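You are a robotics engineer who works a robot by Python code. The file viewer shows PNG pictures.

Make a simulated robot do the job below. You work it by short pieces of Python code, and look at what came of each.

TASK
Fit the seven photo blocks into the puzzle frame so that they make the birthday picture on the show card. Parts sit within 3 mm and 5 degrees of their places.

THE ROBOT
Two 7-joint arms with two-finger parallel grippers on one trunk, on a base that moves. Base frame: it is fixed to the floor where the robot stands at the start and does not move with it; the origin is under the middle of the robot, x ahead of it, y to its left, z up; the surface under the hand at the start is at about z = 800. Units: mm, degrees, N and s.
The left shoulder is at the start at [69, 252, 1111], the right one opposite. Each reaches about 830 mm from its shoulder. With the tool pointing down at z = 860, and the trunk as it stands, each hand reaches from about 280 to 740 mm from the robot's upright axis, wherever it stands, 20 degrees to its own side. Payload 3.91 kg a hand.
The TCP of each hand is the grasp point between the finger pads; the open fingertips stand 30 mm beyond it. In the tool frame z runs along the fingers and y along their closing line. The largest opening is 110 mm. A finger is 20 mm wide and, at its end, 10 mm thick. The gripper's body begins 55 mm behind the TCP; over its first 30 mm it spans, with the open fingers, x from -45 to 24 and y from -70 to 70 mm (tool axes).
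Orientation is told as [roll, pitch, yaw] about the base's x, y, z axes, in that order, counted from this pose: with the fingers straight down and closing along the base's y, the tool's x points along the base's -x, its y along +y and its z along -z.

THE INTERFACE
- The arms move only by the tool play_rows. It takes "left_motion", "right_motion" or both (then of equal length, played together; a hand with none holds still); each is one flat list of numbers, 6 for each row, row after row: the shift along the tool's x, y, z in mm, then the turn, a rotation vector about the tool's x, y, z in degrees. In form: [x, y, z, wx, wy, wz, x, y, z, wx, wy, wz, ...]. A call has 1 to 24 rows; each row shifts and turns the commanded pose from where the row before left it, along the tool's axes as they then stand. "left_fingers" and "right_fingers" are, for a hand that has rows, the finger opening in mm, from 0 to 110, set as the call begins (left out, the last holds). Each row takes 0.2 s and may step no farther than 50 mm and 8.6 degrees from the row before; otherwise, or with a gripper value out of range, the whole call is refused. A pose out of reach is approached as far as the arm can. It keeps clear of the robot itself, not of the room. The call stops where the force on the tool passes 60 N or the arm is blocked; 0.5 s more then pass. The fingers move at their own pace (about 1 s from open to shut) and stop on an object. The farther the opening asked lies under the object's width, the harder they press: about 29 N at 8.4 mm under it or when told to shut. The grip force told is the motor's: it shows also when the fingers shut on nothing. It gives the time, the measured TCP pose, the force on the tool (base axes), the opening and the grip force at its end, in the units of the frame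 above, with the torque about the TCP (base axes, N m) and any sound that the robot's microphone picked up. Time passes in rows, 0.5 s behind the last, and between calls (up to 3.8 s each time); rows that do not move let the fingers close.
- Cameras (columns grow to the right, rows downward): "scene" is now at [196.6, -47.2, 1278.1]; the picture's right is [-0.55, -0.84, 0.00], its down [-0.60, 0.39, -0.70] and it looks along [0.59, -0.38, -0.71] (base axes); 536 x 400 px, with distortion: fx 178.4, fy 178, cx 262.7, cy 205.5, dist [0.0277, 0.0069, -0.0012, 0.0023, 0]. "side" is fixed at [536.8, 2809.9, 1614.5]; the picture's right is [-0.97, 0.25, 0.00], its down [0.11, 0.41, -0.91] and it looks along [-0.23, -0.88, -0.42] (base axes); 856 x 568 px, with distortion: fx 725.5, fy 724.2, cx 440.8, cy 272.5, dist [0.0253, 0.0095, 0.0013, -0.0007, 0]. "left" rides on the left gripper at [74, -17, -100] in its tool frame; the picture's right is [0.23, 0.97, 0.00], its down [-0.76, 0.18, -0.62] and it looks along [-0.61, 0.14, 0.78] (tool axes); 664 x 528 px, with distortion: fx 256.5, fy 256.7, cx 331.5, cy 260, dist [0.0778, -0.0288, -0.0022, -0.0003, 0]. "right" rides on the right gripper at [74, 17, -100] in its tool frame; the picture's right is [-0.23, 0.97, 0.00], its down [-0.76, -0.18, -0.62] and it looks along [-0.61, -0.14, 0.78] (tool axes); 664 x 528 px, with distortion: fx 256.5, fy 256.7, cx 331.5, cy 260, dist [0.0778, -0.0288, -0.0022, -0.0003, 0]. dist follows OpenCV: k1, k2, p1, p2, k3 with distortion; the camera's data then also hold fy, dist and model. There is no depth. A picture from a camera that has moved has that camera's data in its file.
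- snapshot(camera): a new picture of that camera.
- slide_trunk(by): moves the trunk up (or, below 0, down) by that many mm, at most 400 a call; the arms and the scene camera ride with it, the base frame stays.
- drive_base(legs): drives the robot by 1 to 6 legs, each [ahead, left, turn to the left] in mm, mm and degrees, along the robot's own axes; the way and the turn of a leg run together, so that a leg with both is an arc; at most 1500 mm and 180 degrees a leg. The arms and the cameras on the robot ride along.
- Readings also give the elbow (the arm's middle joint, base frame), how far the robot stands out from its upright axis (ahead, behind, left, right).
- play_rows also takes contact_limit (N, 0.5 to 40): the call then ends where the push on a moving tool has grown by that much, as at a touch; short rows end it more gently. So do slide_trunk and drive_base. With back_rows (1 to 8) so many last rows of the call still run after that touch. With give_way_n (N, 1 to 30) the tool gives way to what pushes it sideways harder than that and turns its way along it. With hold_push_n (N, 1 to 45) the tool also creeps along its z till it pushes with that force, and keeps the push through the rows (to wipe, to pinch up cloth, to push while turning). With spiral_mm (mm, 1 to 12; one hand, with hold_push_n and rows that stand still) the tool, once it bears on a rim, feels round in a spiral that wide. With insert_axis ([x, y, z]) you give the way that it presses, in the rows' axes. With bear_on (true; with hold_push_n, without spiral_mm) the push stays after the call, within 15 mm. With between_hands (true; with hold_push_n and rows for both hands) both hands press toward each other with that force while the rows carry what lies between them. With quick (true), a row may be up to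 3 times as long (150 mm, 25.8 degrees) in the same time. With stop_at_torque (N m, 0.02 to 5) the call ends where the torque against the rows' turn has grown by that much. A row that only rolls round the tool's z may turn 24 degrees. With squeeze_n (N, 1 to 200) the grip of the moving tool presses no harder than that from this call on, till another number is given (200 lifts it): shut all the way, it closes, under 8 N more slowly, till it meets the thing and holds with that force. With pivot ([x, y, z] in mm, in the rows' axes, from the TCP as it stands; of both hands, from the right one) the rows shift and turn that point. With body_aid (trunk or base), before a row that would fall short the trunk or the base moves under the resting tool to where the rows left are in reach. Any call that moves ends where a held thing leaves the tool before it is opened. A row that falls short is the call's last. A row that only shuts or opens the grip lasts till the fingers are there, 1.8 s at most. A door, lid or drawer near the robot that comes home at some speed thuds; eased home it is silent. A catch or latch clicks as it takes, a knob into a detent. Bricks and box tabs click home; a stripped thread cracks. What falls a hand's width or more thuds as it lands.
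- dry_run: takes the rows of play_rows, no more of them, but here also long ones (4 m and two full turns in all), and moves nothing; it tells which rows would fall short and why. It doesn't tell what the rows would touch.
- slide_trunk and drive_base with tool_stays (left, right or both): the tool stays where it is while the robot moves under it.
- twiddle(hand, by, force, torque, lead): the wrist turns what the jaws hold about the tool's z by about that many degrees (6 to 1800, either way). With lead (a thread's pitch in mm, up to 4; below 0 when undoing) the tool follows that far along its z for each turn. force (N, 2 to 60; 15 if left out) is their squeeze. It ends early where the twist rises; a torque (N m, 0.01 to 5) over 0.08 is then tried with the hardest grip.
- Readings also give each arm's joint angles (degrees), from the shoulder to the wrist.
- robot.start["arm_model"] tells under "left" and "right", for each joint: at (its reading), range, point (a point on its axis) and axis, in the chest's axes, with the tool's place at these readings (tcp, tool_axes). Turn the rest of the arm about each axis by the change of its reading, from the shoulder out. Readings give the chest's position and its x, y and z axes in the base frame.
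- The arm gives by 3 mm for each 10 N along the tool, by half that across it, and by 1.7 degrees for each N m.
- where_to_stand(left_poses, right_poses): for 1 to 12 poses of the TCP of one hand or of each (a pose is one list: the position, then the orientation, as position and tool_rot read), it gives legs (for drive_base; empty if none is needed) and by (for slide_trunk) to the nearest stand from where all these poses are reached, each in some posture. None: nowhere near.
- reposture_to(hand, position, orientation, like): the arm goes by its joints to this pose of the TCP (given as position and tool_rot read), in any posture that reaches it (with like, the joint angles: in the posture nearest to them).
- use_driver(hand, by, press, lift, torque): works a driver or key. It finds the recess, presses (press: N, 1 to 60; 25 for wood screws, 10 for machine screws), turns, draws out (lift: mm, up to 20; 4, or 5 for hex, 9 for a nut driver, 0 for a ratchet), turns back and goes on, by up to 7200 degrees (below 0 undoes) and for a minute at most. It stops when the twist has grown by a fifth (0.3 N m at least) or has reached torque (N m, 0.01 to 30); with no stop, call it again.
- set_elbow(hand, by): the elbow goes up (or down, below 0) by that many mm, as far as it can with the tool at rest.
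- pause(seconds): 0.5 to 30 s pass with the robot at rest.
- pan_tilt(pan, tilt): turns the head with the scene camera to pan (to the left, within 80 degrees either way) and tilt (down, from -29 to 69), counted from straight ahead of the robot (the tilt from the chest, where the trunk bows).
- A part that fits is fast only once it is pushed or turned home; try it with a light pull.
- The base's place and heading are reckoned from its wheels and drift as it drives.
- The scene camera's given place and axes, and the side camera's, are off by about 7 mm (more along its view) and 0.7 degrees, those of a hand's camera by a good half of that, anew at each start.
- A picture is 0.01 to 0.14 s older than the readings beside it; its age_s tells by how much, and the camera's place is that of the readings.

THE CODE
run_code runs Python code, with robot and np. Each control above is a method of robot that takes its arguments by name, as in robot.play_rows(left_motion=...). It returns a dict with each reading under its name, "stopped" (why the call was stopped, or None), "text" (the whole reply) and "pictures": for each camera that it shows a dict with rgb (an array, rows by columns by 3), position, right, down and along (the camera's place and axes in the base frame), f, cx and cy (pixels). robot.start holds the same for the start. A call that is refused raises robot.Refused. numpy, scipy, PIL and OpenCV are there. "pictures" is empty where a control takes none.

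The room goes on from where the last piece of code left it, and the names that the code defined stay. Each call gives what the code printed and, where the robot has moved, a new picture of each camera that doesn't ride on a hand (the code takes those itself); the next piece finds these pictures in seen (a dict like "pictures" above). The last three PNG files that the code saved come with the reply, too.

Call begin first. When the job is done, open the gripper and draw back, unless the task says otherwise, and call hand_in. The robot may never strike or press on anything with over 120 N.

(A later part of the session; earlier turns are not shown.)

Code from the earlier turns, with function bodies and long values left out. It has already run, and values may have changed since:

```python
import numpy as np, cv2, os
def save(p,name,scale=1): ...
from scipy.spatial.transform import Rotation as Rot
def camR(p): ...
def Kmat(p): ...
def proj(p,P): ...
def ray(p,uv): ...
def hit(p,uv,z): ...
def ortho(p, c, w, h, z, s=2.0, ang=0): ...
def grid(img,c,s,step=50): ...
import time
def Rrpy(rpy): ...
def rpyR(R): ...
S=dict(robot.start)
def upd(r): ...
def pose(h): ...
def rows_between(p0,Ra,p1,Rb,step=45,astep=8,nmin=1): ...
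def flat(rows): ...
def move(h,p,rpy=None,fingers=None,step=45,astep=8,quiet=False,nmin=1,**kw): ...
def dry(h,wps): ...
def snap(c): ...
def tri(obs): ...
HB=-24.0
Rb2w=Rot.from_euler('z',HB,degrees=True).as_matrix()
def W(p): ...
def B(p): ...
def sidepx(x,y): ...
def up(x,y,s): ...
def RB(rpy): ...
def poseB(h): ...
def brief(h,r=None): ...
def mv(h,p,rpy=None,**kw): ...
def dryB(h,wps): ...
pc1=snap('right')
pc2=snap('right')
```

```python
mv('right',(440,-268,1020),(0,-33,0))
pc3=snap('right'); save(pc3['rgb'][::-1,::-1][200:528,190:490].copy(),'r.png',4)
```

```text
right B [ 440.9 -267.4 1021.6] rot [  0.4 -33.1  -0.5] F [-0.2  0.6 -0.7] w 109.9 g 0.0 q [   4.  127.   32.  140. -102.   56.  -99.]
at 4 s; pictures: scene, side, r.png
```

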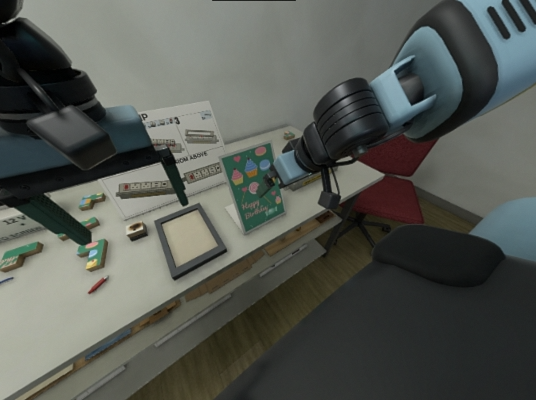

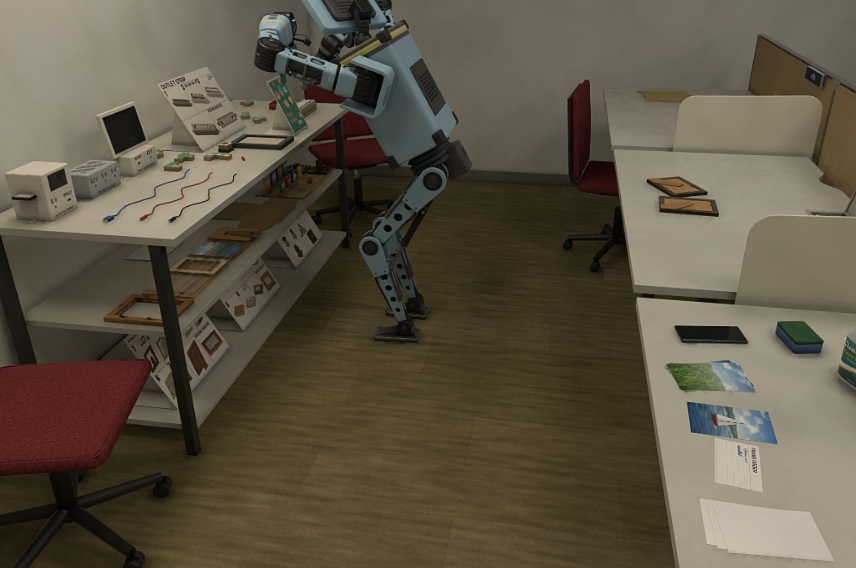

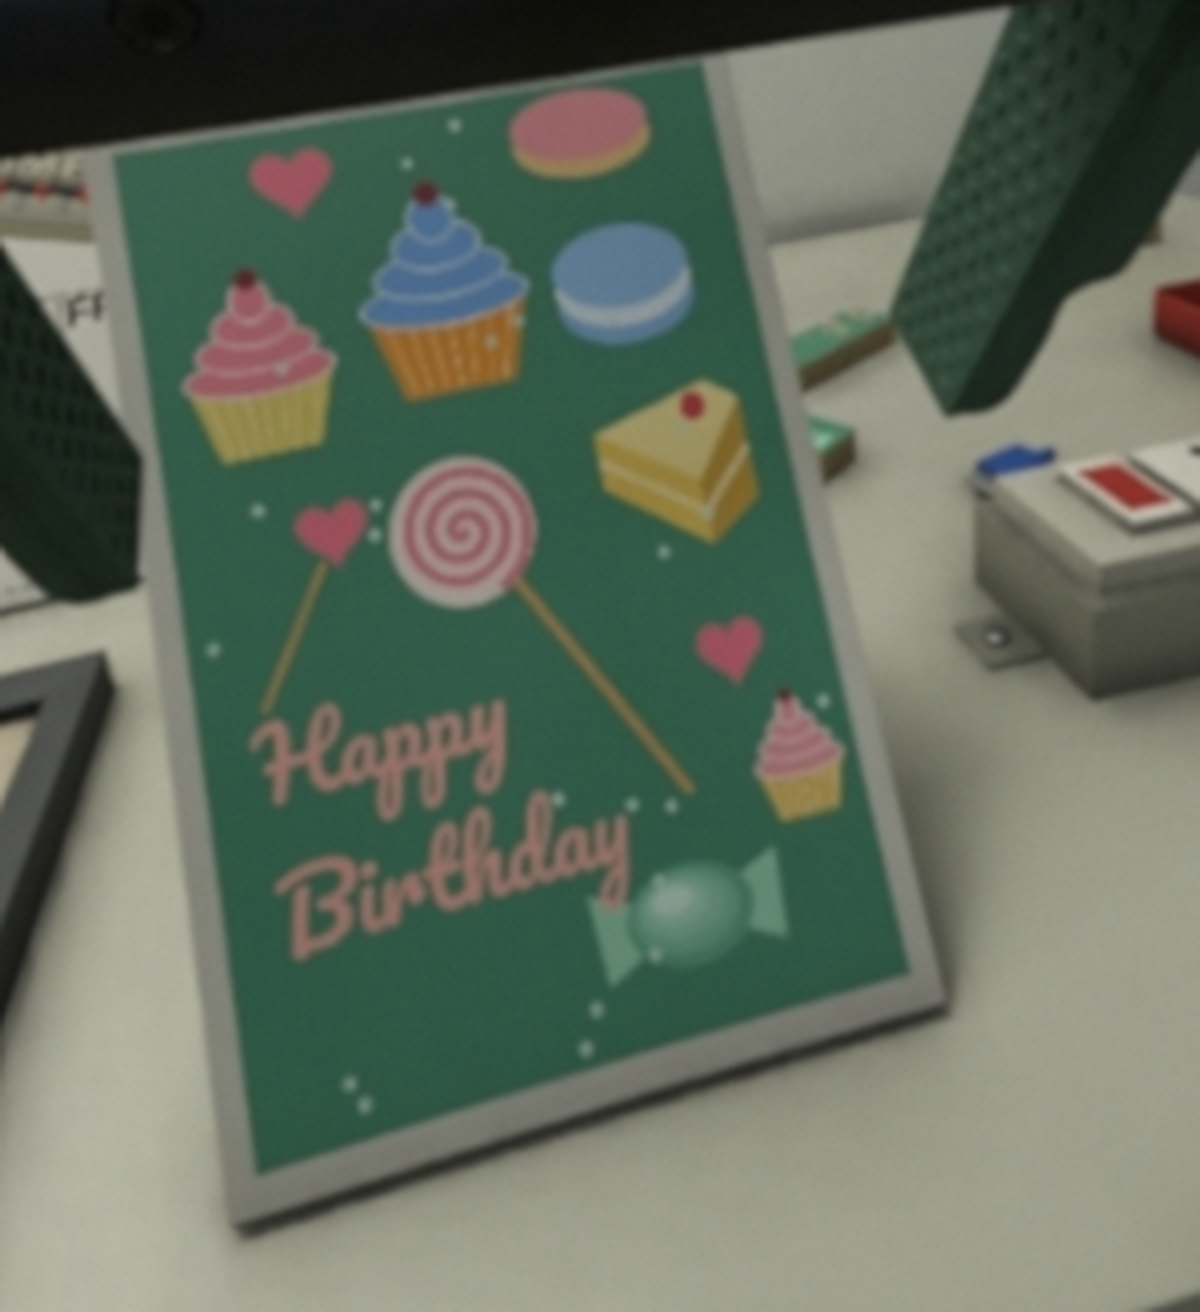

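```python
def fl(x,y,ox,oy,s): return (663-((x+.5)/s-.5+ox),527-((y+.5)/s-.5+oy))
cs=[fl(*q,190,200,4) for q in [(112,156),(703,62),(909,972),(257,1174)]]
d=ray(pc3,cs)@camR(pc3).T; n=(d[:,:2]/d[:,2:]).astype(np.float32)
# aspect ratio from parallelogram
A=np.c_[d[1],-d[2],d[3]]; t=np.linalg.solve(A,d[0]); P=np.array([d[0],d[1]*t[0],d[2]*t[1],d[3]*t[2]])
print('aspect',np.linalg.norm(P[3]-P[0])/np.linalg.norm(P[1]-P[0]))
Wc,Hc=600,1000
Hm=cv2.getPerspectiveTransform(np.float32([[0,0],[Wc,0],[Wc,Hc],[0,Hc]]),n)
jj,ii=np.meshgrid(np.arange(Wc)+.5,np.arange(Hc)+.5)
q=np.dstack([jj,ii,np.ones_like(jj)])@Hm.T; q=q/q[...,2:]
uv=proj(pc3,pc3['position']+200*q@camR(pc3)).astype(np.float32)
card=cv2.remap(pc3['rgb'],uv[...,0],uv[...,1],cv2.INTER_CUBIC)
save(card,'card.png')
mv('right',(330,-300,1130),(0,0,0))
mv('left',(560,-15,980),(0,0,0))
pf1=snap('left'); save(pf1['rgb'][::-1,::-1].copy(),'l.png',1.8)
```

```text
aspect 1.4980063452150245
right B [ 329.  -301.2 1130.4] rot [-0.1  0.   0.2] F [-0.3 -0.3  0.5] w 109.9 g 0.1 q [  21.  122.   38.  127.  -48.   90. -130.] 
left B [559.9 -13.1 979.6] rot [ 0.   0.1 -0.1] F [ 0.4  0.2 -0.6] w 110.1 g 0.1 q [ 127.    5.  -91.   69.  -82.   92. -116.]
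at 7 s; pictures: scene, side, card.png, l.png
```

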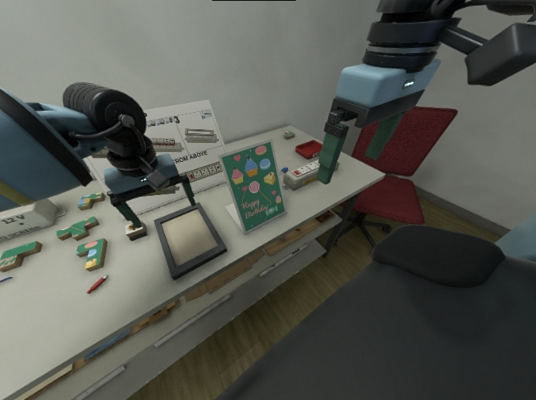

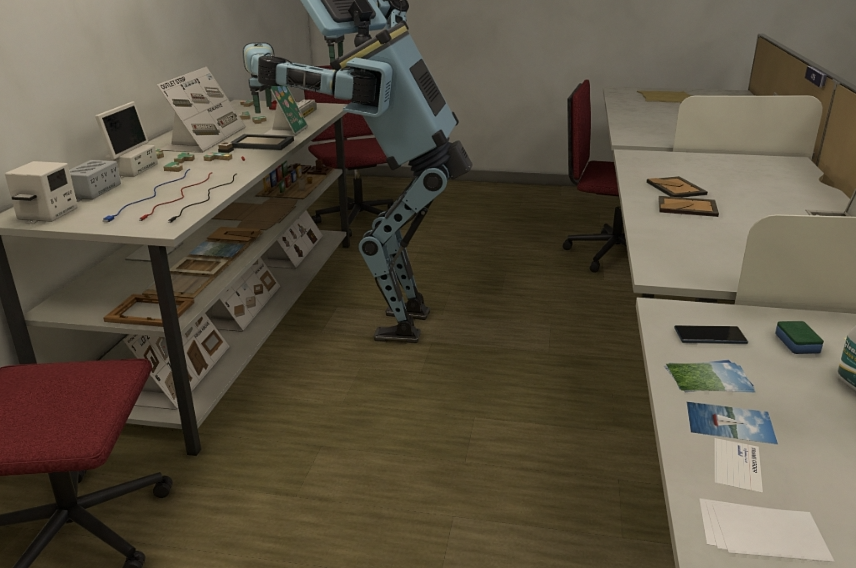

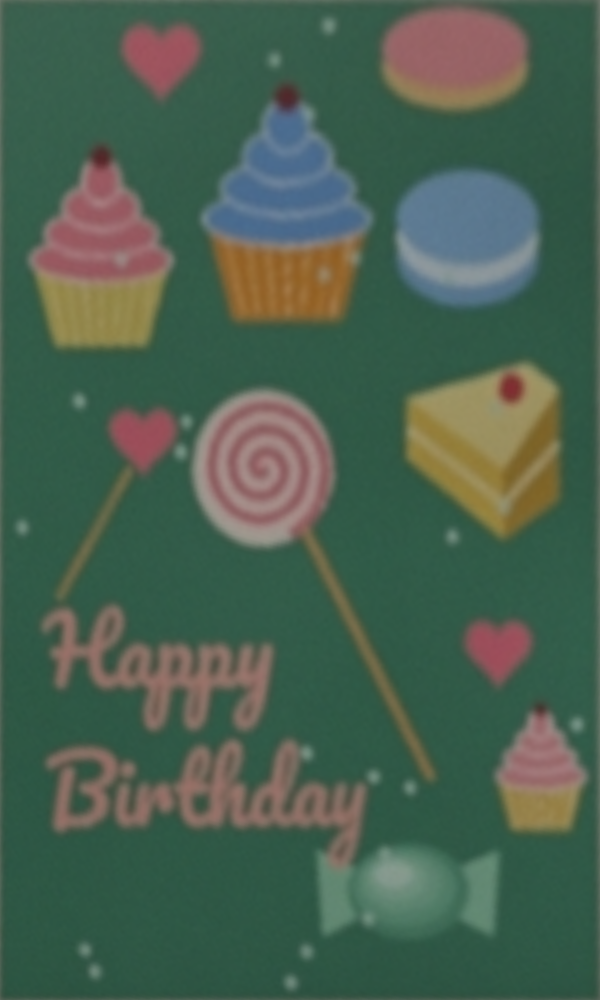

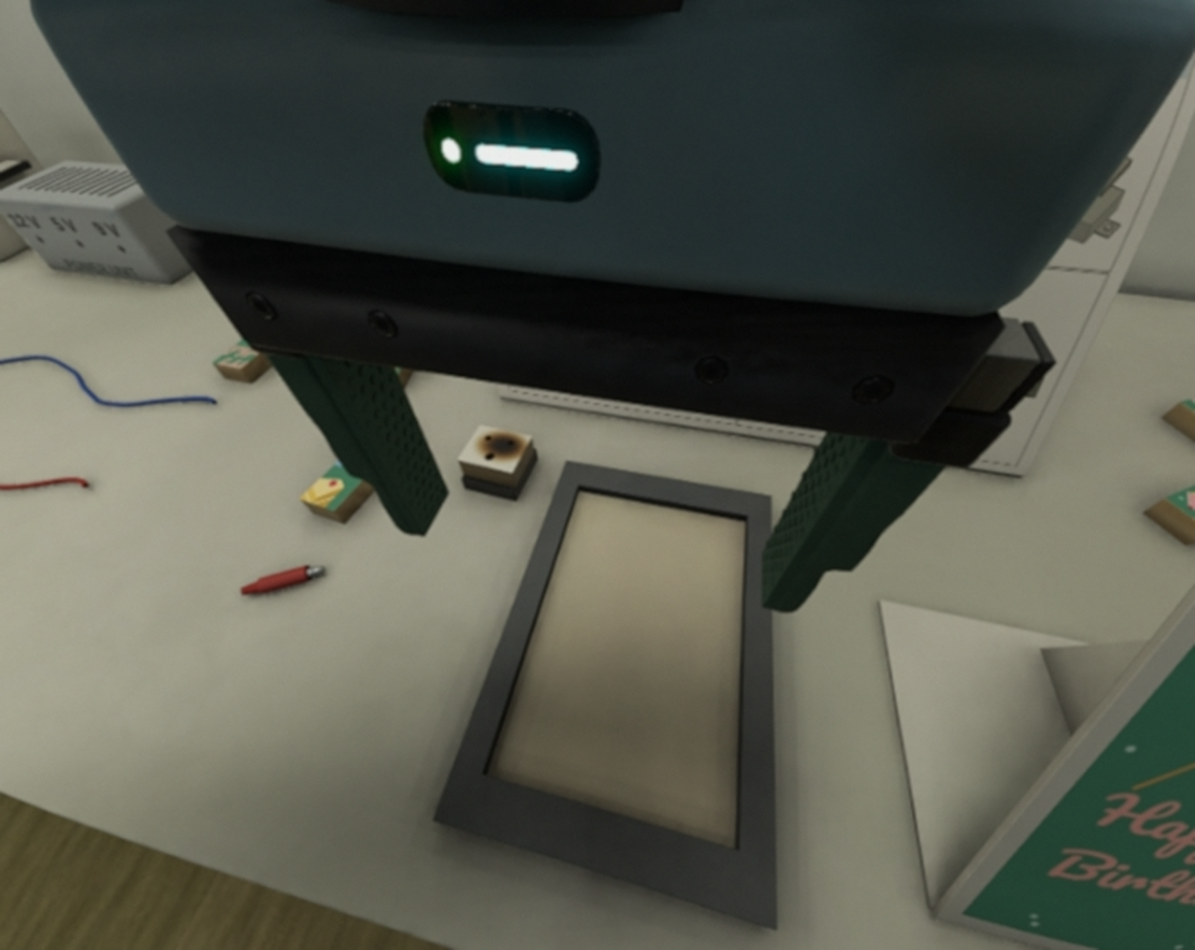

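```python
card=cv2.resize(card,(600,900),interpolation=cv2.INTER_AREA)
def shot(h):
    r=robot.snapshot(camera=h); p=dict(r['pictures'][h]); p['hand']=h
    p['tp'],p['tR']=pose(h); p['base']=list(S['robot x, y, heading']); p['width']=S[h+'_width']
    return p
calL=[]
pf1=dict(pf1); pf1['hand']='left'; pf1['tp'],pf1['tR']=pose('left'); calL.append(pf1)
poses=[((560,-15,915),(0,0,0)),((590,0,930),(0,0,-35)),((570,-10,940),(0,0,45)),((600,-10,950),(0,0,90)),((580,10,960),(15,0,30)),((560,-15,950),(0,-22,0)),((590,-15,940),(0,15,0))]
r=dryB('left',poses)
```

```text
every row is in reach
at 7 s; pictures: scene, side
```

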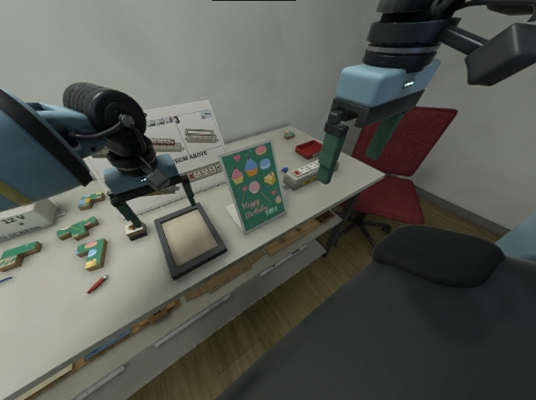

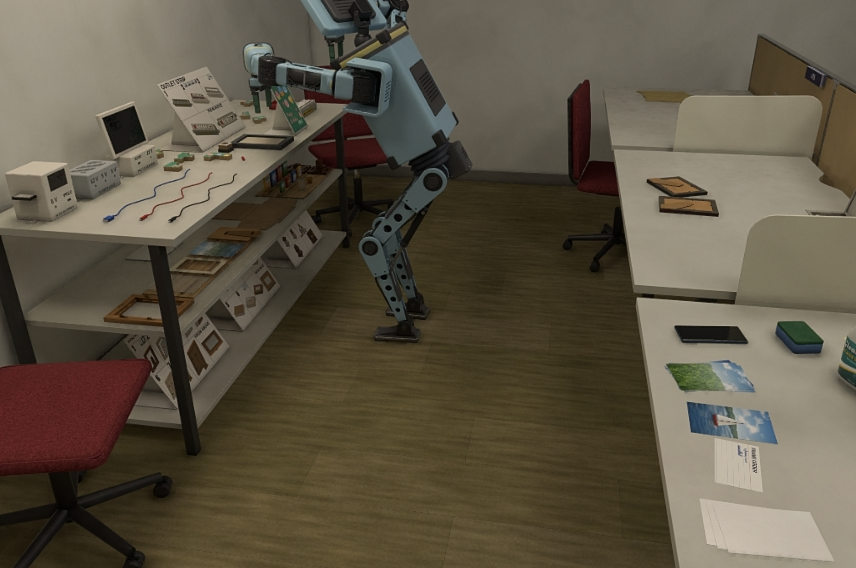

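```python
for p_,a_ in poses:
    r=mv('left',p_,a_)
    if r['stopped']: break
    calL.append(shot('left'))
def mosaic(ims,n=2):
    ims=[i['rgb'] if isinstance(i,dict) else i for i in ims]
    h=max(i.shape[0] for i in ims); w=max(i.shape[1] for i in ims)
    ims=[np.pad(i,((0,h-i.shape[0]),(0,w-i.shape[1]),(0,0))) for i in ims]
    while len(ims)%n: ims.append(np.zeros_like(ims[0]))
    return np.vstack([np.hstack(ims[i:i+n]) for i in range(0,len(ims),n)])
save(mosaic([c['rgb'][:360] for c in calL]),'m.png')
def orthoB(p,c,w,h,z,s=2.0,ang=0): return ortho(p,W([c[0],c[1],0]),w,h,z,s,HB+ang)
save(mosaic([orthoB(c,(590,-28),190,270,820,2) for c in calL],4),'o.png')
```

```text
left B [560.2 -15.2 914.2] rot [ 0.   0.  -0.1] F [-0.4 -0.5  0. ] w 110.1 g 0.1 q [ 121.    5.  -95.   70.  -86.   86. -115.] 
left B [ 5.897e+02 -7.000e-01  9.319e+02] rot [  0.1   0.  -35.1] F [ 0.2  0.2 -0.6] w 110.1 g 0.1 q [ 122.    4.  -93.   62.  -86.   89. -157.] 
left B [571.5 -10.5 940.8] rot [ 0.3 -0.3 45.6] F [0.1 1.  0.1] w 110.1 g 0.1 q [125.   4. -96.  67. -82.  88. -72.] 
left B [597.8  -9.5 948.6] rot [-0.1  0.5 89.7] F [ 0.4  0.1 -0.2] w 110.1 g 0.0 q [126.   1. -96.  57. -81.  88. -35.] 
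left B [580.    9.4 958.7] rot [15.1 -0.  29.8] F [ 0.9  0.1 -0.2] w 110.1 g 0.2 q [126.  -5. -97.  49. -81. 104. -97.] 
left B [559.3 -14.2 952.2] rot [ -0.  -21.8   0. ] F [0.2 0.2 0.3] w 110.1 g 0.2 q [ 129.   10. -100.   89. -102.   79.  -98.] 
left B [591.6 -14.6 939.3] rot [-0.2 15.  -0.1] F [-0.3 -0.   0.1] w 110.1 g 0.1 q [ 121.   -9.  -93.   33.  -76.  101. -137.]
at 19 s; pictures: scene, side, m.png, o.png
```

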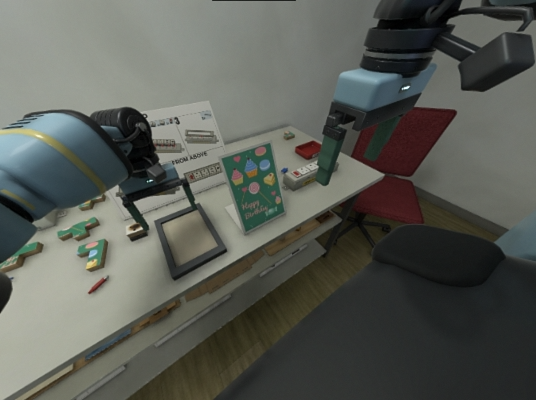

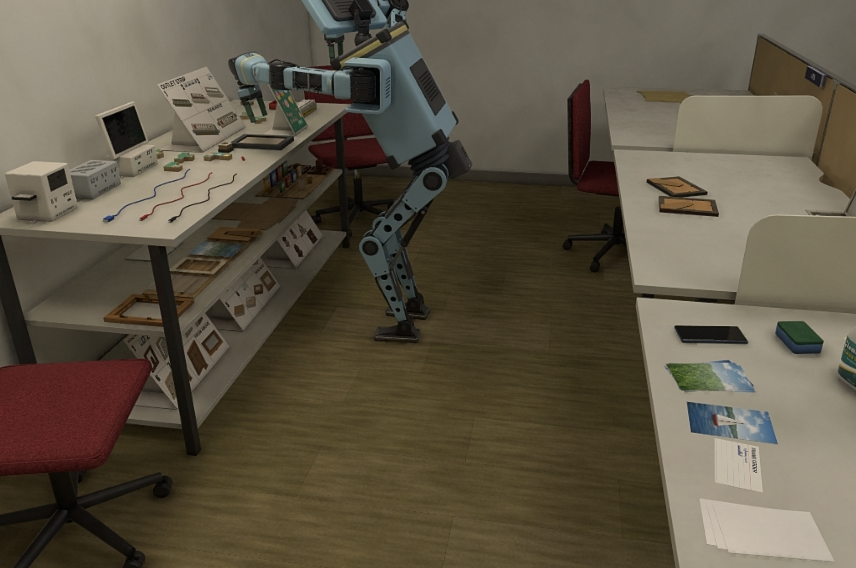

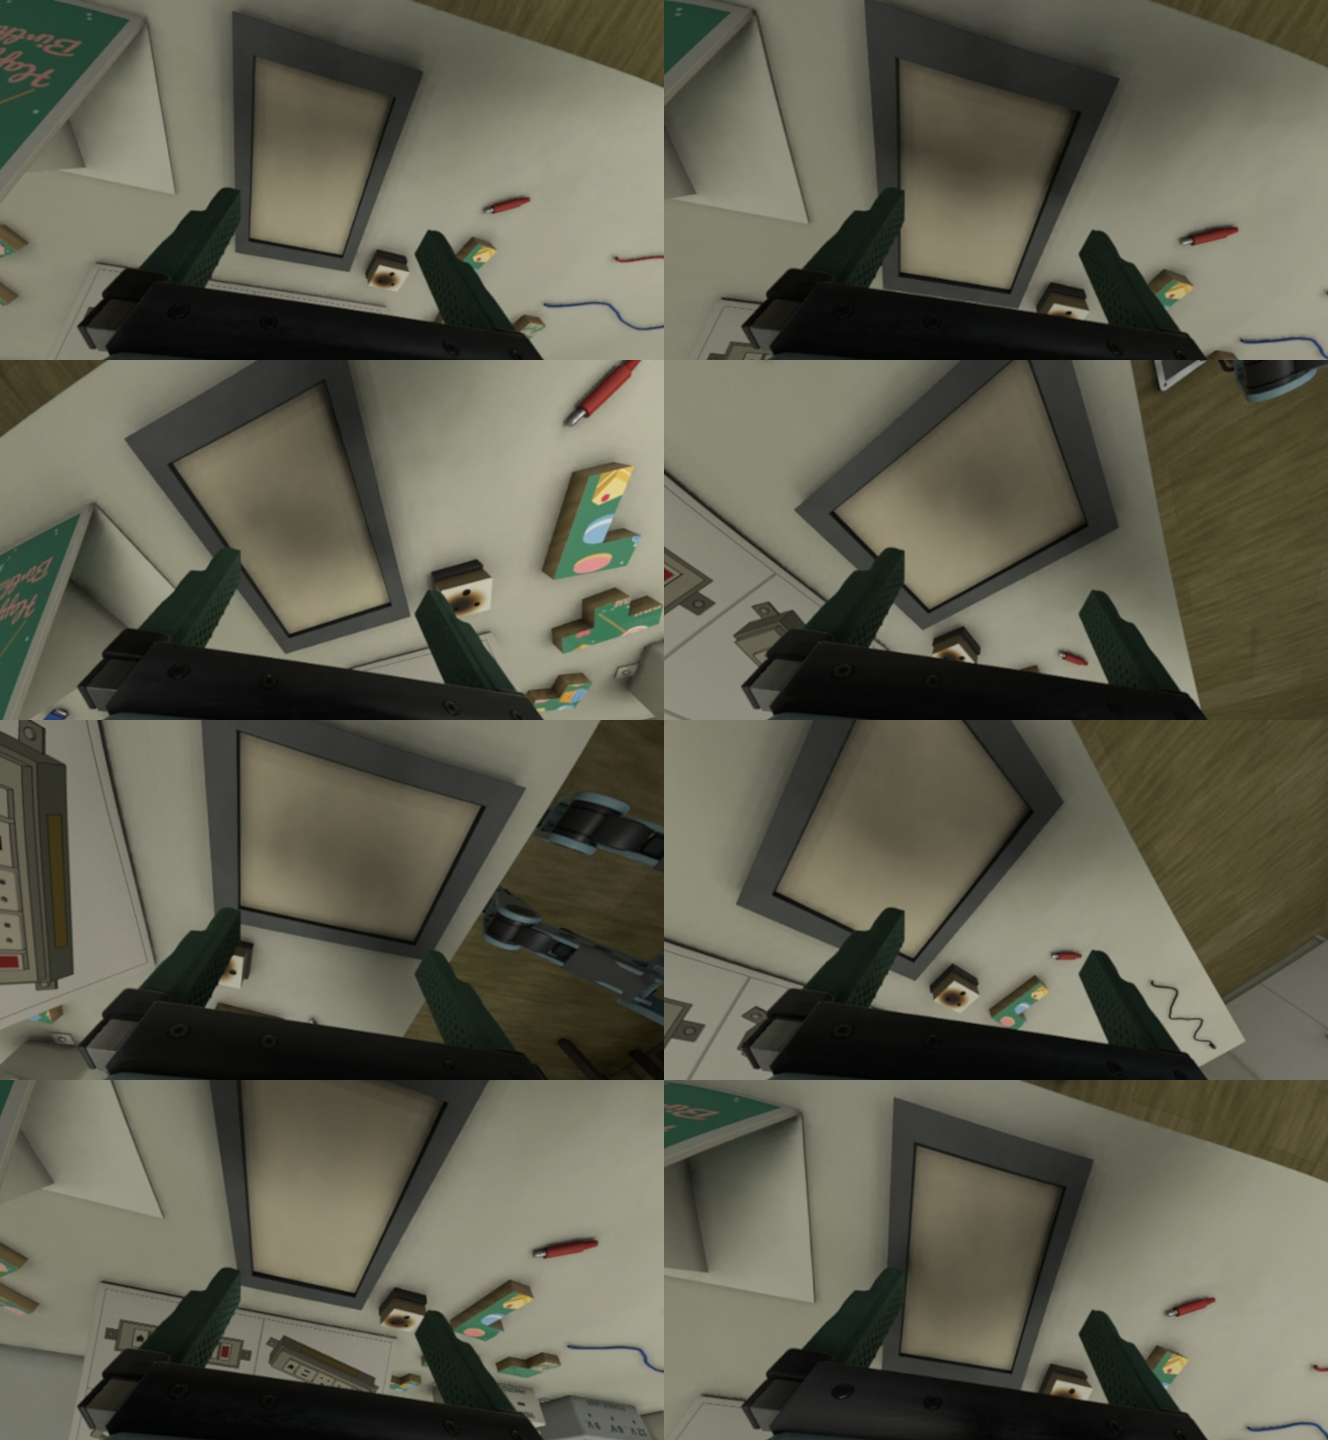

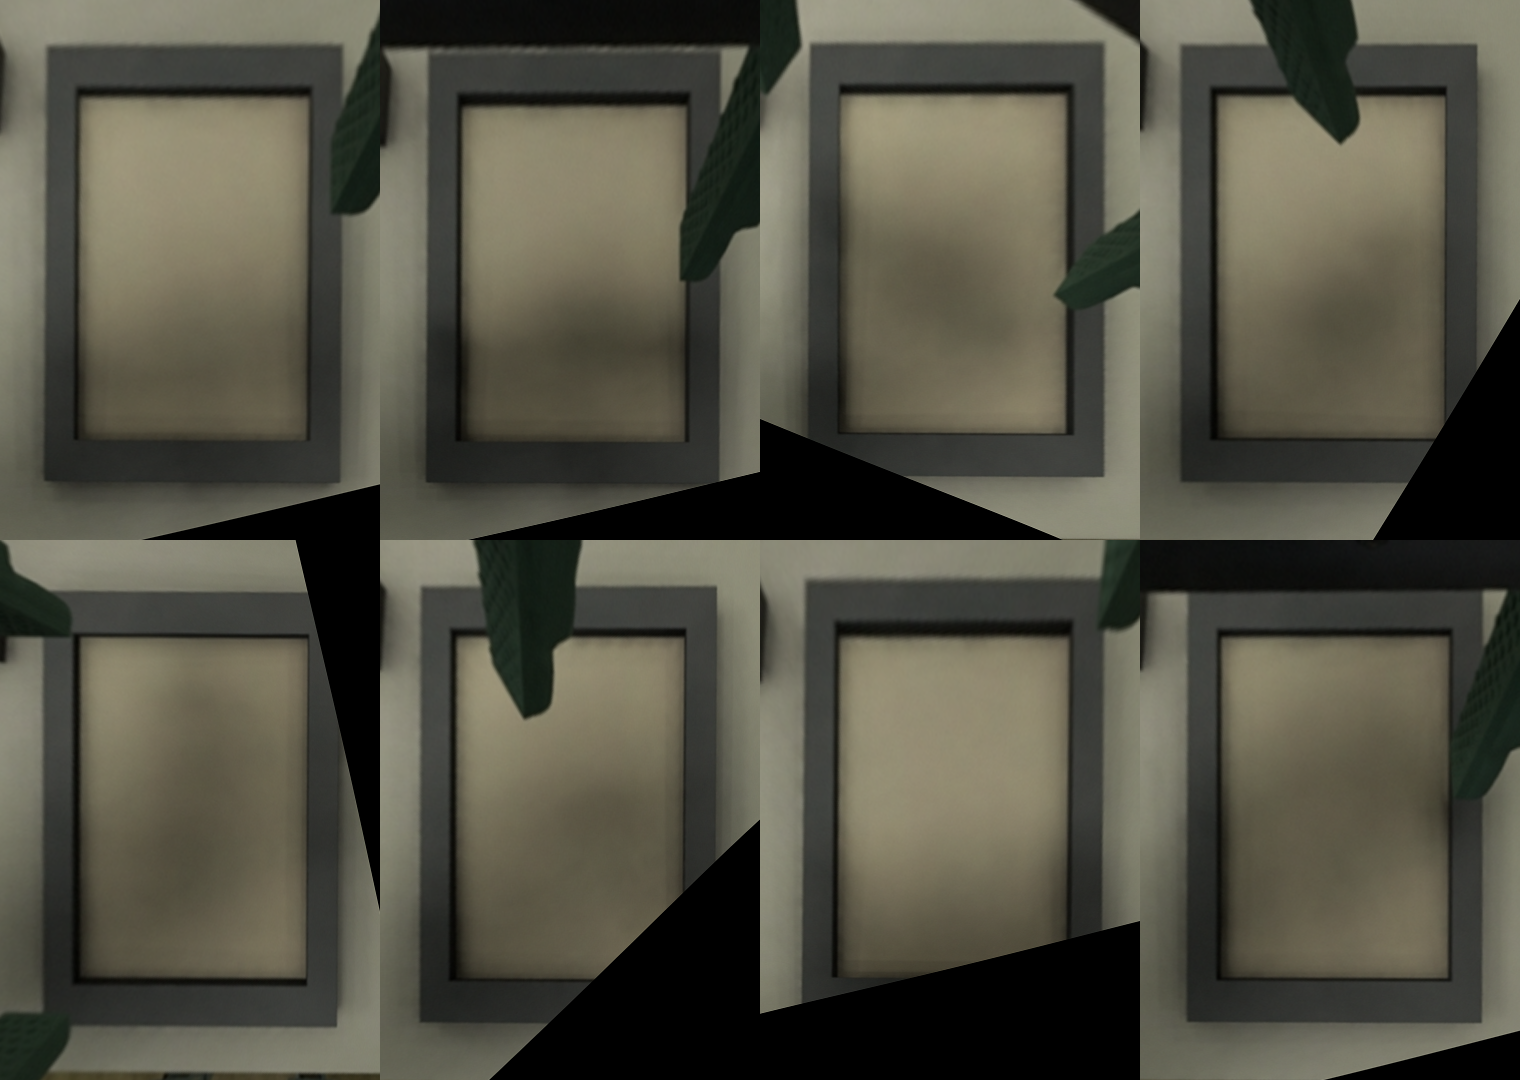

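```python
from scipy.ndimage import map_coordinates, gaussian_filter
from scipy.optimize import least_squares
CAL={'left':np.zeros(6),'right':np.zeros(6)}
def cor(p,c=None,dp=None):
    """corrected camera in BENCH frame"""
    if 'B' in p: return p
    q=dict(p); q['B']=True
    M=camR(p); pos=np.array(p['position'],float)
    if 'hand' in p:
        c=CAL[p['hand']] if c is None else c
        tR=p['tR']
        pos=pos+tR@c[:3]
        M=M@Rot.from_rotvec(tR@np.radians(c[3:6])).as_matrix().T
    M=M@Rb2w; pos=B(pos)
    if dp is not None:
        Rd=Rot.from_rotvec(np.radians(dp[3:6])).as_matrix()
        pos=pos+dp[:3]; M=M@Rd.T
    q['position']=pos; q['right'],q['down'],q['along']=M
    return q
def orthoB(p,c,w,h,z,s=2.0,ang=0): return ortho(cor(p),c,w,h,z,s,ang)
# gripper mask (per hand, open fingers), from persistent dark regions
def grip_mask(p):
    im=p['rgb'].astype(float); g=gaussian_filter(im,(1,1,0))
    fing=(g[...,1]>g[...,0]*1.18+1)&(g.max(2)<75)
    m=fing.copy()
    yy,xx=np.mgrid[:528,:664]
    if p['hand']=='left': m|=(yy>278+(xx-150)*0.13)
    else: m|=(yy>326+(xx-150)*-0.127)
    return cv2.dilate(m.astype(np.uint8),np.ones((9,9)))>0
def rot2(a): a=np.radians(a); return np.array([[np.cos(a),-np.sin(a)],[np.sin(a),np.cos(a)]])
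def edge_pts(q,A,Bp,nrm,sign,chan,mask=None,rng=5,step=3,thr=3,marg=3):
    """sample the edge A->B (3D); nrm=3D direction; sign=+1 if chan rises along nrm. returns pixel points"""
    L=np.linalg.norm(Bp-A); t=np.arange(marg,L-marg+1e-6,step)/L
    if len(t)==0: return np.zeros((0,2))
    P=A+t[:,None]*(Bp-A); uv=proj(q,P); tg=proj(q,P+(Bp-A)/L)-uv; tg/=np.linalg.norm(tg,axis=1)[:,None]+1e-9
    n=np.c_[-tg[:,1],tg[:,0]]; n*=np.sign(np.sum((proj(q,P+nrm)-uv)*n,1))[:,None]
    ok=(uv[:,0]>rng+2)&(uv[:,0]<661-rng)&(uv[:,1]>rng+2)&(uv[:,1]<525-rng)
    if mask is not None:
        ok[ok]&=~mask[uv[ok,1].round().astype(int),uv[ok,0].round().astype(int)]
    uv,n,tg=uv[ok],n[ok],tg[ok]
    if len(uv)==0: return np.zeros((0,2))
    s=np.arange(-rng-1,rng+1.01,0.25); prof=0
    for k in(-1,0,1):
        X=uv[:,None]+s[None,:,None]*n[:,None]+k*tg[:,None]
        prof=prof+map_coordinates(chan,[X[...,1],X[...,0]],order=1)/3
    g=gaussian_filter(np.gradient(prof,0.25,axis=1),(0,2.5))*sign
    g=g[:,4:-4]; s=s[4:-4]; i=g.argmax(1); out=[]
    for k in range(len(uv)):
        j=i[k]
        if 0<j<len(s)-1 and g[k,j]>thr:
            dlt=0.5*(g[k,j-1]-g[k,j+1])/(g[k,j-1]-2*g[k,j]+g[k,j+1]-1e-9)
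            out.append(uv[k]+(s[j]+dlt*0.25)*n[k])
    return np.array(out).reshape(-1,2)
def nrm_pts(p,uv): return cv2.undistortPointsIter(np.asarray(uv,float).reshape(-1,1,2),Kmat(p),np.asarray(p['dist'],float),None,None,(3,100,1e-9)).reshape(-1,2)
def line_res(q,npts,A,Bp,M=None):
    M=np.array([q['right'],q['down'],q['along']]) if M is None else M
    l=np.cross(M@(A-q['position']),M@(Bp-q['position']))
    return (npts@l[:2]+l[2])/np.hypot(l[0],l[1])*q['f']
# frame params: u,v,yaw,ztop,depth,Li,Wi,Lo,Wo
def frame_edges(F):
    u,v,a,zt,dep,Li,Wi,Lo,Wo=F; Rm=rot2(a); out={}
    for nm,(l,w,z) in {'o':(Lo,Wo,zt),'i':(Li,Wi,zt),'f':(Li,Wi,zt-dep)}.items():
        c=np.array([[l,w],[l,-w],[-l,-w],[-l,w]])/2@Rm.T+[u,v]; c=np.c_[c,np.full(4,z)]
        ns=np.array([[1,0],[0,-1],[-1,0],[0,1]])@Rm.T
        for k in range(4): out[nm+str(k)]=(c[k],c[(k+1)%4],np.r_[ns[k],0])
    return out
def frame_obs(p,q,F,rng=5,which='oif',mask=None):
    E=frame_edges(F); gray=p['rgb'].astype(float)@[.5,.5,0]; m=grip_mask(p) if mask is None else mask; obs=[]
    for k in range(4):
        A,Bp,n=E['o%d'%k]
        if 'o' in which and (q['position']-A)@n<3: obs.append(('o%d'%k,edge_pts(q,A,Bp,n,1,gray,m,rng)))
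        A,Bp,n=E['i%d'%k]; side=(q['position']-A)@n
        if side>0:
            if 'i' in which: obs.append(('i%d'%k,edge_pts(q,A,Bp,n,-1,gray,m,rng,marg=6)))
        elif side<-40 and 'f' in which:
            A,Bp,n=E['f%d'%k]; obs.append(('f%d'%k,edge_pts(q,A,Bp,n,-1,gray,m,rng,marg=6)))
    return [(k,nrm_pts(p,o)) for k,o in obs if len(o)>3]
def bundle(views,F,hands,rngs=(7,4,2.5),freeF=np.ones(9,bool)):
    F=np.array(F,float); nh=len(hands); dps=np.zeros((len(views),6)); cs={h:CAL[h].copy() for h in CAL}
    for rng in rngs:
        obs=[frame_obs(p,cor(p,cs[p['hand']],dp),F,rng) for p,dp in zip(views,dps)]
        nf=freeF.sum()
        def unpack(x):
            F2=F.copy(); F2[freeF]=x[:nf]; c2=dict(cs)
            for i,h in enumerate(hands): c2[h]=x[nf+6*i:nf+6*i+6]
            return F2,c2,x[nf+6*nh:].reshape(-1,6)
        def res(x):
            F2,c2,d2=unpack(x); E=frame_edges(F2); r=[]
            for p,dp,ob in zip(views,d2,obs):
                q=cor(p,c2[p['hand']],dp)
                for k,pts in ob: r.append(line_res(q,pts,E[k][0],E[k][1])/0.25/np.sqrt(max(1,len(pts)/5)))
                r.append(dp/[.35,.35,.35,.1,.1,.1])
            for h in hands: r.append(c2[h]/[3,3,3,.4,.4,.4])
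            return np.concatenate(r)
        x0=np.r_[F[freeF],np.concatenate([cs[h] for h in hands]) if hands else [],dps.ravel()]
        sol=least_squares(res,x0,loss='soft_l1',f_scale=1.0,x_scale='jac',max_nfev=30)
        F,cs,dps=unpack(sol.x)
    sd=np.sqrt(np.diag(np.linalg.inv(sol.jac.T@sol.jac)))
    E=frame_edges(F)
    for p,dp,ob in zip(views,dps,obs):
        q=cor(p,cs[p['hand']],dp); print(dp.round(2),{k:round(float(np.median(line_res(q,pts,E[k][0],E[k][1]))),2) for k,pts in ob})
    print('F',F.round(2),'\n sd',sd[:nf].round(2))
    for i,h in enumerate(hands): print(h,cs[h].round(2),sd[nf+6*i:nf+6*i+6].round(2))
    return F,cs
t0=time.time()
F,cs=bundle(calL,[593,-30,0,820,6,175,117,218,148],['left']); print(time.time()-t0)
```

```text
[ 0.08 -0.17  0.28 -0.05  0.    0.07] {'o0': -0.03, 'f0': -0.07, 'o1': 0.04, 'f1': 0.13, 'o2': -0.02, 'i2': -0.04, 'o3': 0.08, 'f3': 0.08}
[ 0.17  0.09  0.43  0.03 -0.09  0.  ] {'f0': -0.02, 'o1': -0.02, 'f1': 0.01, 'o2': 0.08, 'i2': -0.12, 'o3': 0.06, 'f3': -0.06}
[-1.44  0.19  0.27  0.03  0.02 -0.04] {'o0': 0.03, 'f0': 0.04, 'o1': 0.01, 'f1': -0.02, 'o2': 0.04, 'o3': -0.0}
[-0.97 -0.12 -0.59 -0.06  0.13 -0.06] {'o0': -0.0, 'f0': 0.01, 'o1': -0.09, 'o2': 0.01, 'o3': 0.03, 'f3': -0.12}
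[ 0.03  0.18 -0.11  0.01  0.03  0.06] {'o0': -0.0, 'f0': 0.1, 'o1': -0.06, 'o2': 0.01, 'f2': 0.12, 'o3': -0.04, 'f3': -0.14}
[ 0.   -0.19  1.11 -0.01 -0.02 -0.03] {'o0': -0.03, 'f0': 0.03, 'o1': 0.03, 'o2': 0.02, 'o3': 0.06, 'f3': -0.04}
[ 0.26 -0.23 -1.08 -0.06  0.03 -0.04] {'o0': -0.03, 'f0': -0.0, 'o1': 0.01, 'f1': -0.02, 'i2': -0.03, 'o3': 0.06, 'f3': -0.07}
[ 0.23  0.28 -0.59  0.1  -0.05 -0.01] {'f0': -0.05, 'o1': 0.01, 'f1': 0.01, 'o2': -0.12, 'f2': 0.08, 'o3': -0.03, 'f3': 0.03}
F [ 5.9080e+02 -3.1790e+01 -5.0000e-01  8.1778e+02  6.8600e+00  1.8161e+02
  1.2089e+02  2.2567e+02  1.5325e+02] 
 sd [0.44 0.57 0.3  1.59 0.15 1.73 1.15 2.15 1.46]
left [ 5.21 -4.22 -6.01 -0.58  0.11  0.24] [0.94 0.82 1.6  0.08 0.06 0.3 ]
4.694885492324829
at 19 s; pictures: none, as the robot has not moved
```

```python
np.set_printoptions(suppress=True,linewidth=160)
CAL['left']=cs['left'].copy()
sd_=seen['side']
print('toe',B(hit(sd_,[(374,339),(420,339)],0)))
print('knee',B(tri([(sd_,(360,247)),(calL[4],(484,932-720))])[0]))
print('shelf',B(hit(sd_,[(195,453),(346,247)],0)))
print('edge',hit(cor(calL[4]),[(590,0),(520,110),(410,300)],800))
def wpose(p,a): return [float(x) for x in W(p)]+[float(x) for x in rpyR(RB(a))]
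for pts in ([((971,232,830),(0,0,0))],[((971,232,830),(0,0,0)),((510,-70,840),(0,0,0)),((670,-70,840),(0,0,0)),((900,232,950),(0,0,0))]):
    print(robot.where_to_stand(left_poses=[wpose(*x) for x in pts])['text'])
print(robot.where_to_stand(right_poses=[wpose((940,-716,830),(0,0,0))])['text'])
print(S['chest position'],S['trunk travel left (down, up)'])
```

```text
toe [[  86.07051631  113.8215288     0.        ]
 [-112.74908842   81.14864296    0.        ]]
knee [136.57809741 141.5426236  436.83331748]
shelf [[ 499.47087894  956.83577018    0.        ]
 [ 495.03930569 -860.97439281    0.        ]]
edge [[ 447.26111608 -152.18767996  800.        ]
 [ 451.78335703  -82.72092693  800.        ]
 [ 447.31434064  156.16048163  800.        ]]
legs: [[150.0, 150.0, 0.0], [0.0, 0.0, -60.0]]
by: -100.0
legs: [[150.0, 150.0, 0.0], [0.0, 0.0, -60.0]]
by: -100.0
legs: [[150.0, -600.0, 0.0], [0.0, 0.0, 60.0]]
by: -100.0
[46.0, -21.1, 1120.4] [-375.0, 139.0]
at 19 s; pictures: scene, side
```

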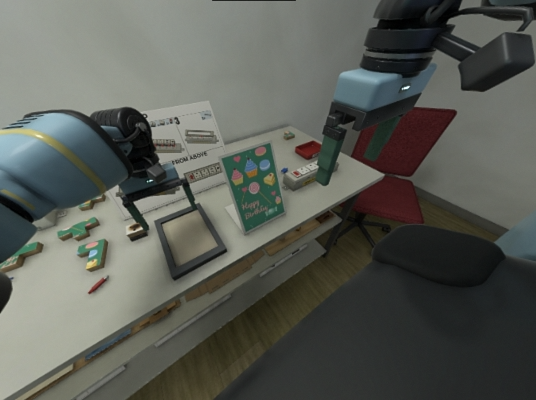

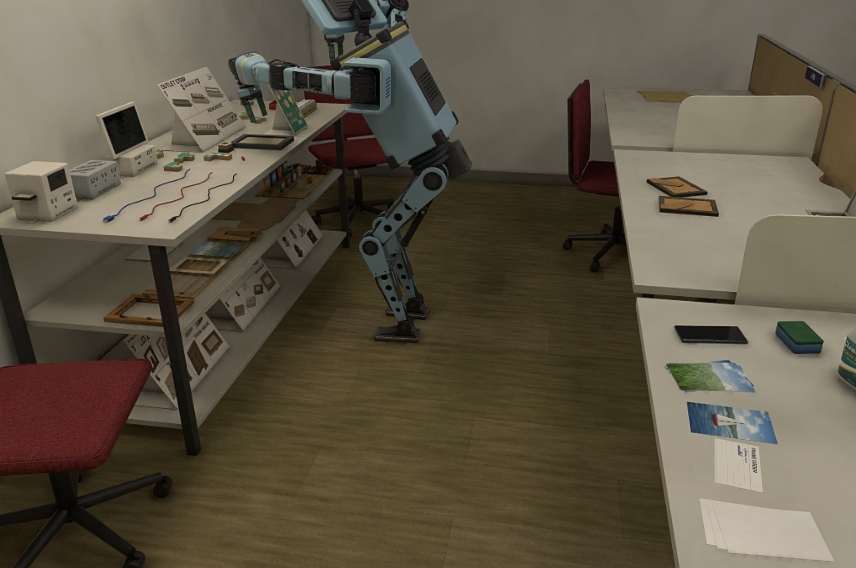

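```python
mv('left',(450,180,1060),(0,0,0))
mv('right',(260,-400,1170),(0,0,0))
def drive(legs,**kw):
    r=upd(robot.drive_base(legs=legs,**kw)); x,y,hd=S['robot x, y, heading']
    print('base B',B([x,y,0])[:2].round(1),'hd',hd-HB,'stop',r['stopped'],'out',S['stands out'],'trunk',S['trunk travel left (down, up)']); return r
r=drive([[210,0,0]]); brief('left'); brief('right')
p=shot('left'); save(p['rgb'][::-1,::-1].copy(),'l.png',1.8)
```

```text
left B [ 448.6  177.6 1061.4] rot [ 0.  -0.2  0.2] F [-0.2 -0.1 -0.5] w 110.1 g 0.0 q [ 137.   43.  -86.  112.  -72.   99. -109.] 
right B [ 261.3 -399.  1172.8] rot [0.  0.  0.1] F [-0.1 -0.8 -0.2] w 109.9 g 0.0 q [  54.  106.   19.  125.  -49.  115. -136.] 
base B [210.4   2.7] hd 0.1999999999999993 stop None out [496.0, 299.0, 518.0, 647.0] trunk [-376.0, 139.0]
left B [ 657.6  179.1 1059.8] rot [0.3 0.1 0.5] F [-0.3  0.6  0.6] w 110.1 g 0.1 q [ 136.   42.  -87.  111.  -72.   99. -109.] 
right B [ 473.6 -399.1 1171. ] rot [-0.1  0.1  0.4] F [-0.8  0.2 -0.2] w 109.9 g 0.2 q [  54.  106.   20.  125.  -49.  115. -136.]
at 24 s; pictures: scene, side, l.png
```

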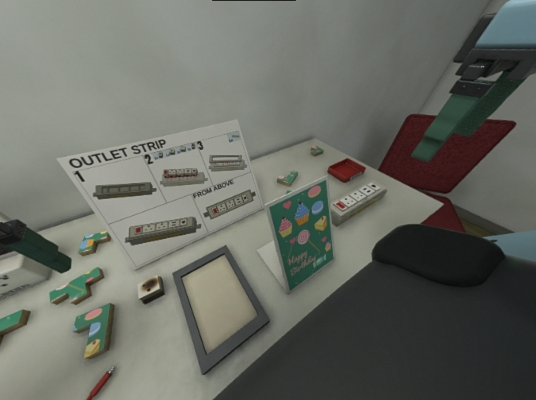

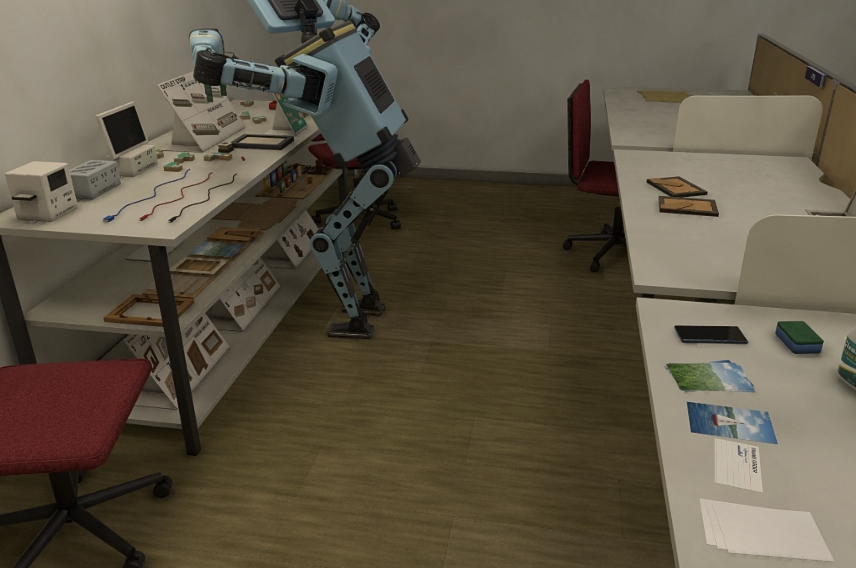

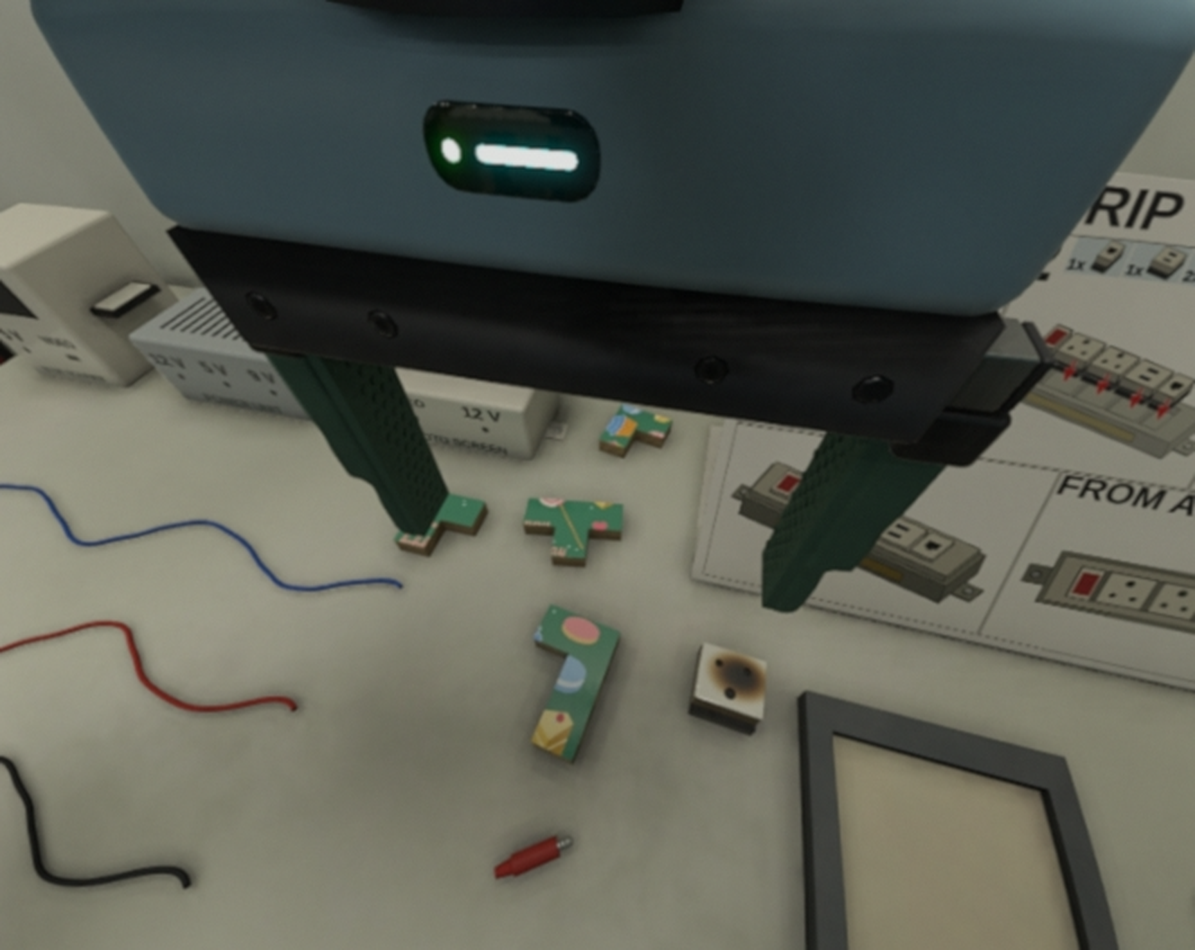

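```python
v1=p
mv('left',(730,265,930),(0,0,0)); v2=shot('left')
mv('left',(820,270,930),(0,-8,0)); v3=shot('left')
save(grid(orthoB(v2,(800,270),340,400,818,3),(800,270),3,50),'o1.png')
save(grid(orthoB(v3,(860,270),340,400,818,3),(860,270),3,50),'o2.png')
save(v3['rgb'][::-1,::-1].copy(),'l.png',1.8)
```

```text
left B [730.3 262.6 931.8] rot [-0.1 -0.2 -0.1] F [-0.2 -0.1 -0.9] w 110.1 g 0.2 q [ 124.   50.  -94.  101.  -87.   88. -128.] 
left B [819.  273.  930.3] rot [-0.1 -7.8 -0.1] F [-0.4 -0.3  0.3] w 110.1 g 0.0 q [ 123.   42.  -95.   84.  -92.   82. -138.]
at 26 s; pictures: scene, side, o1.png, o2.png, l.png
```

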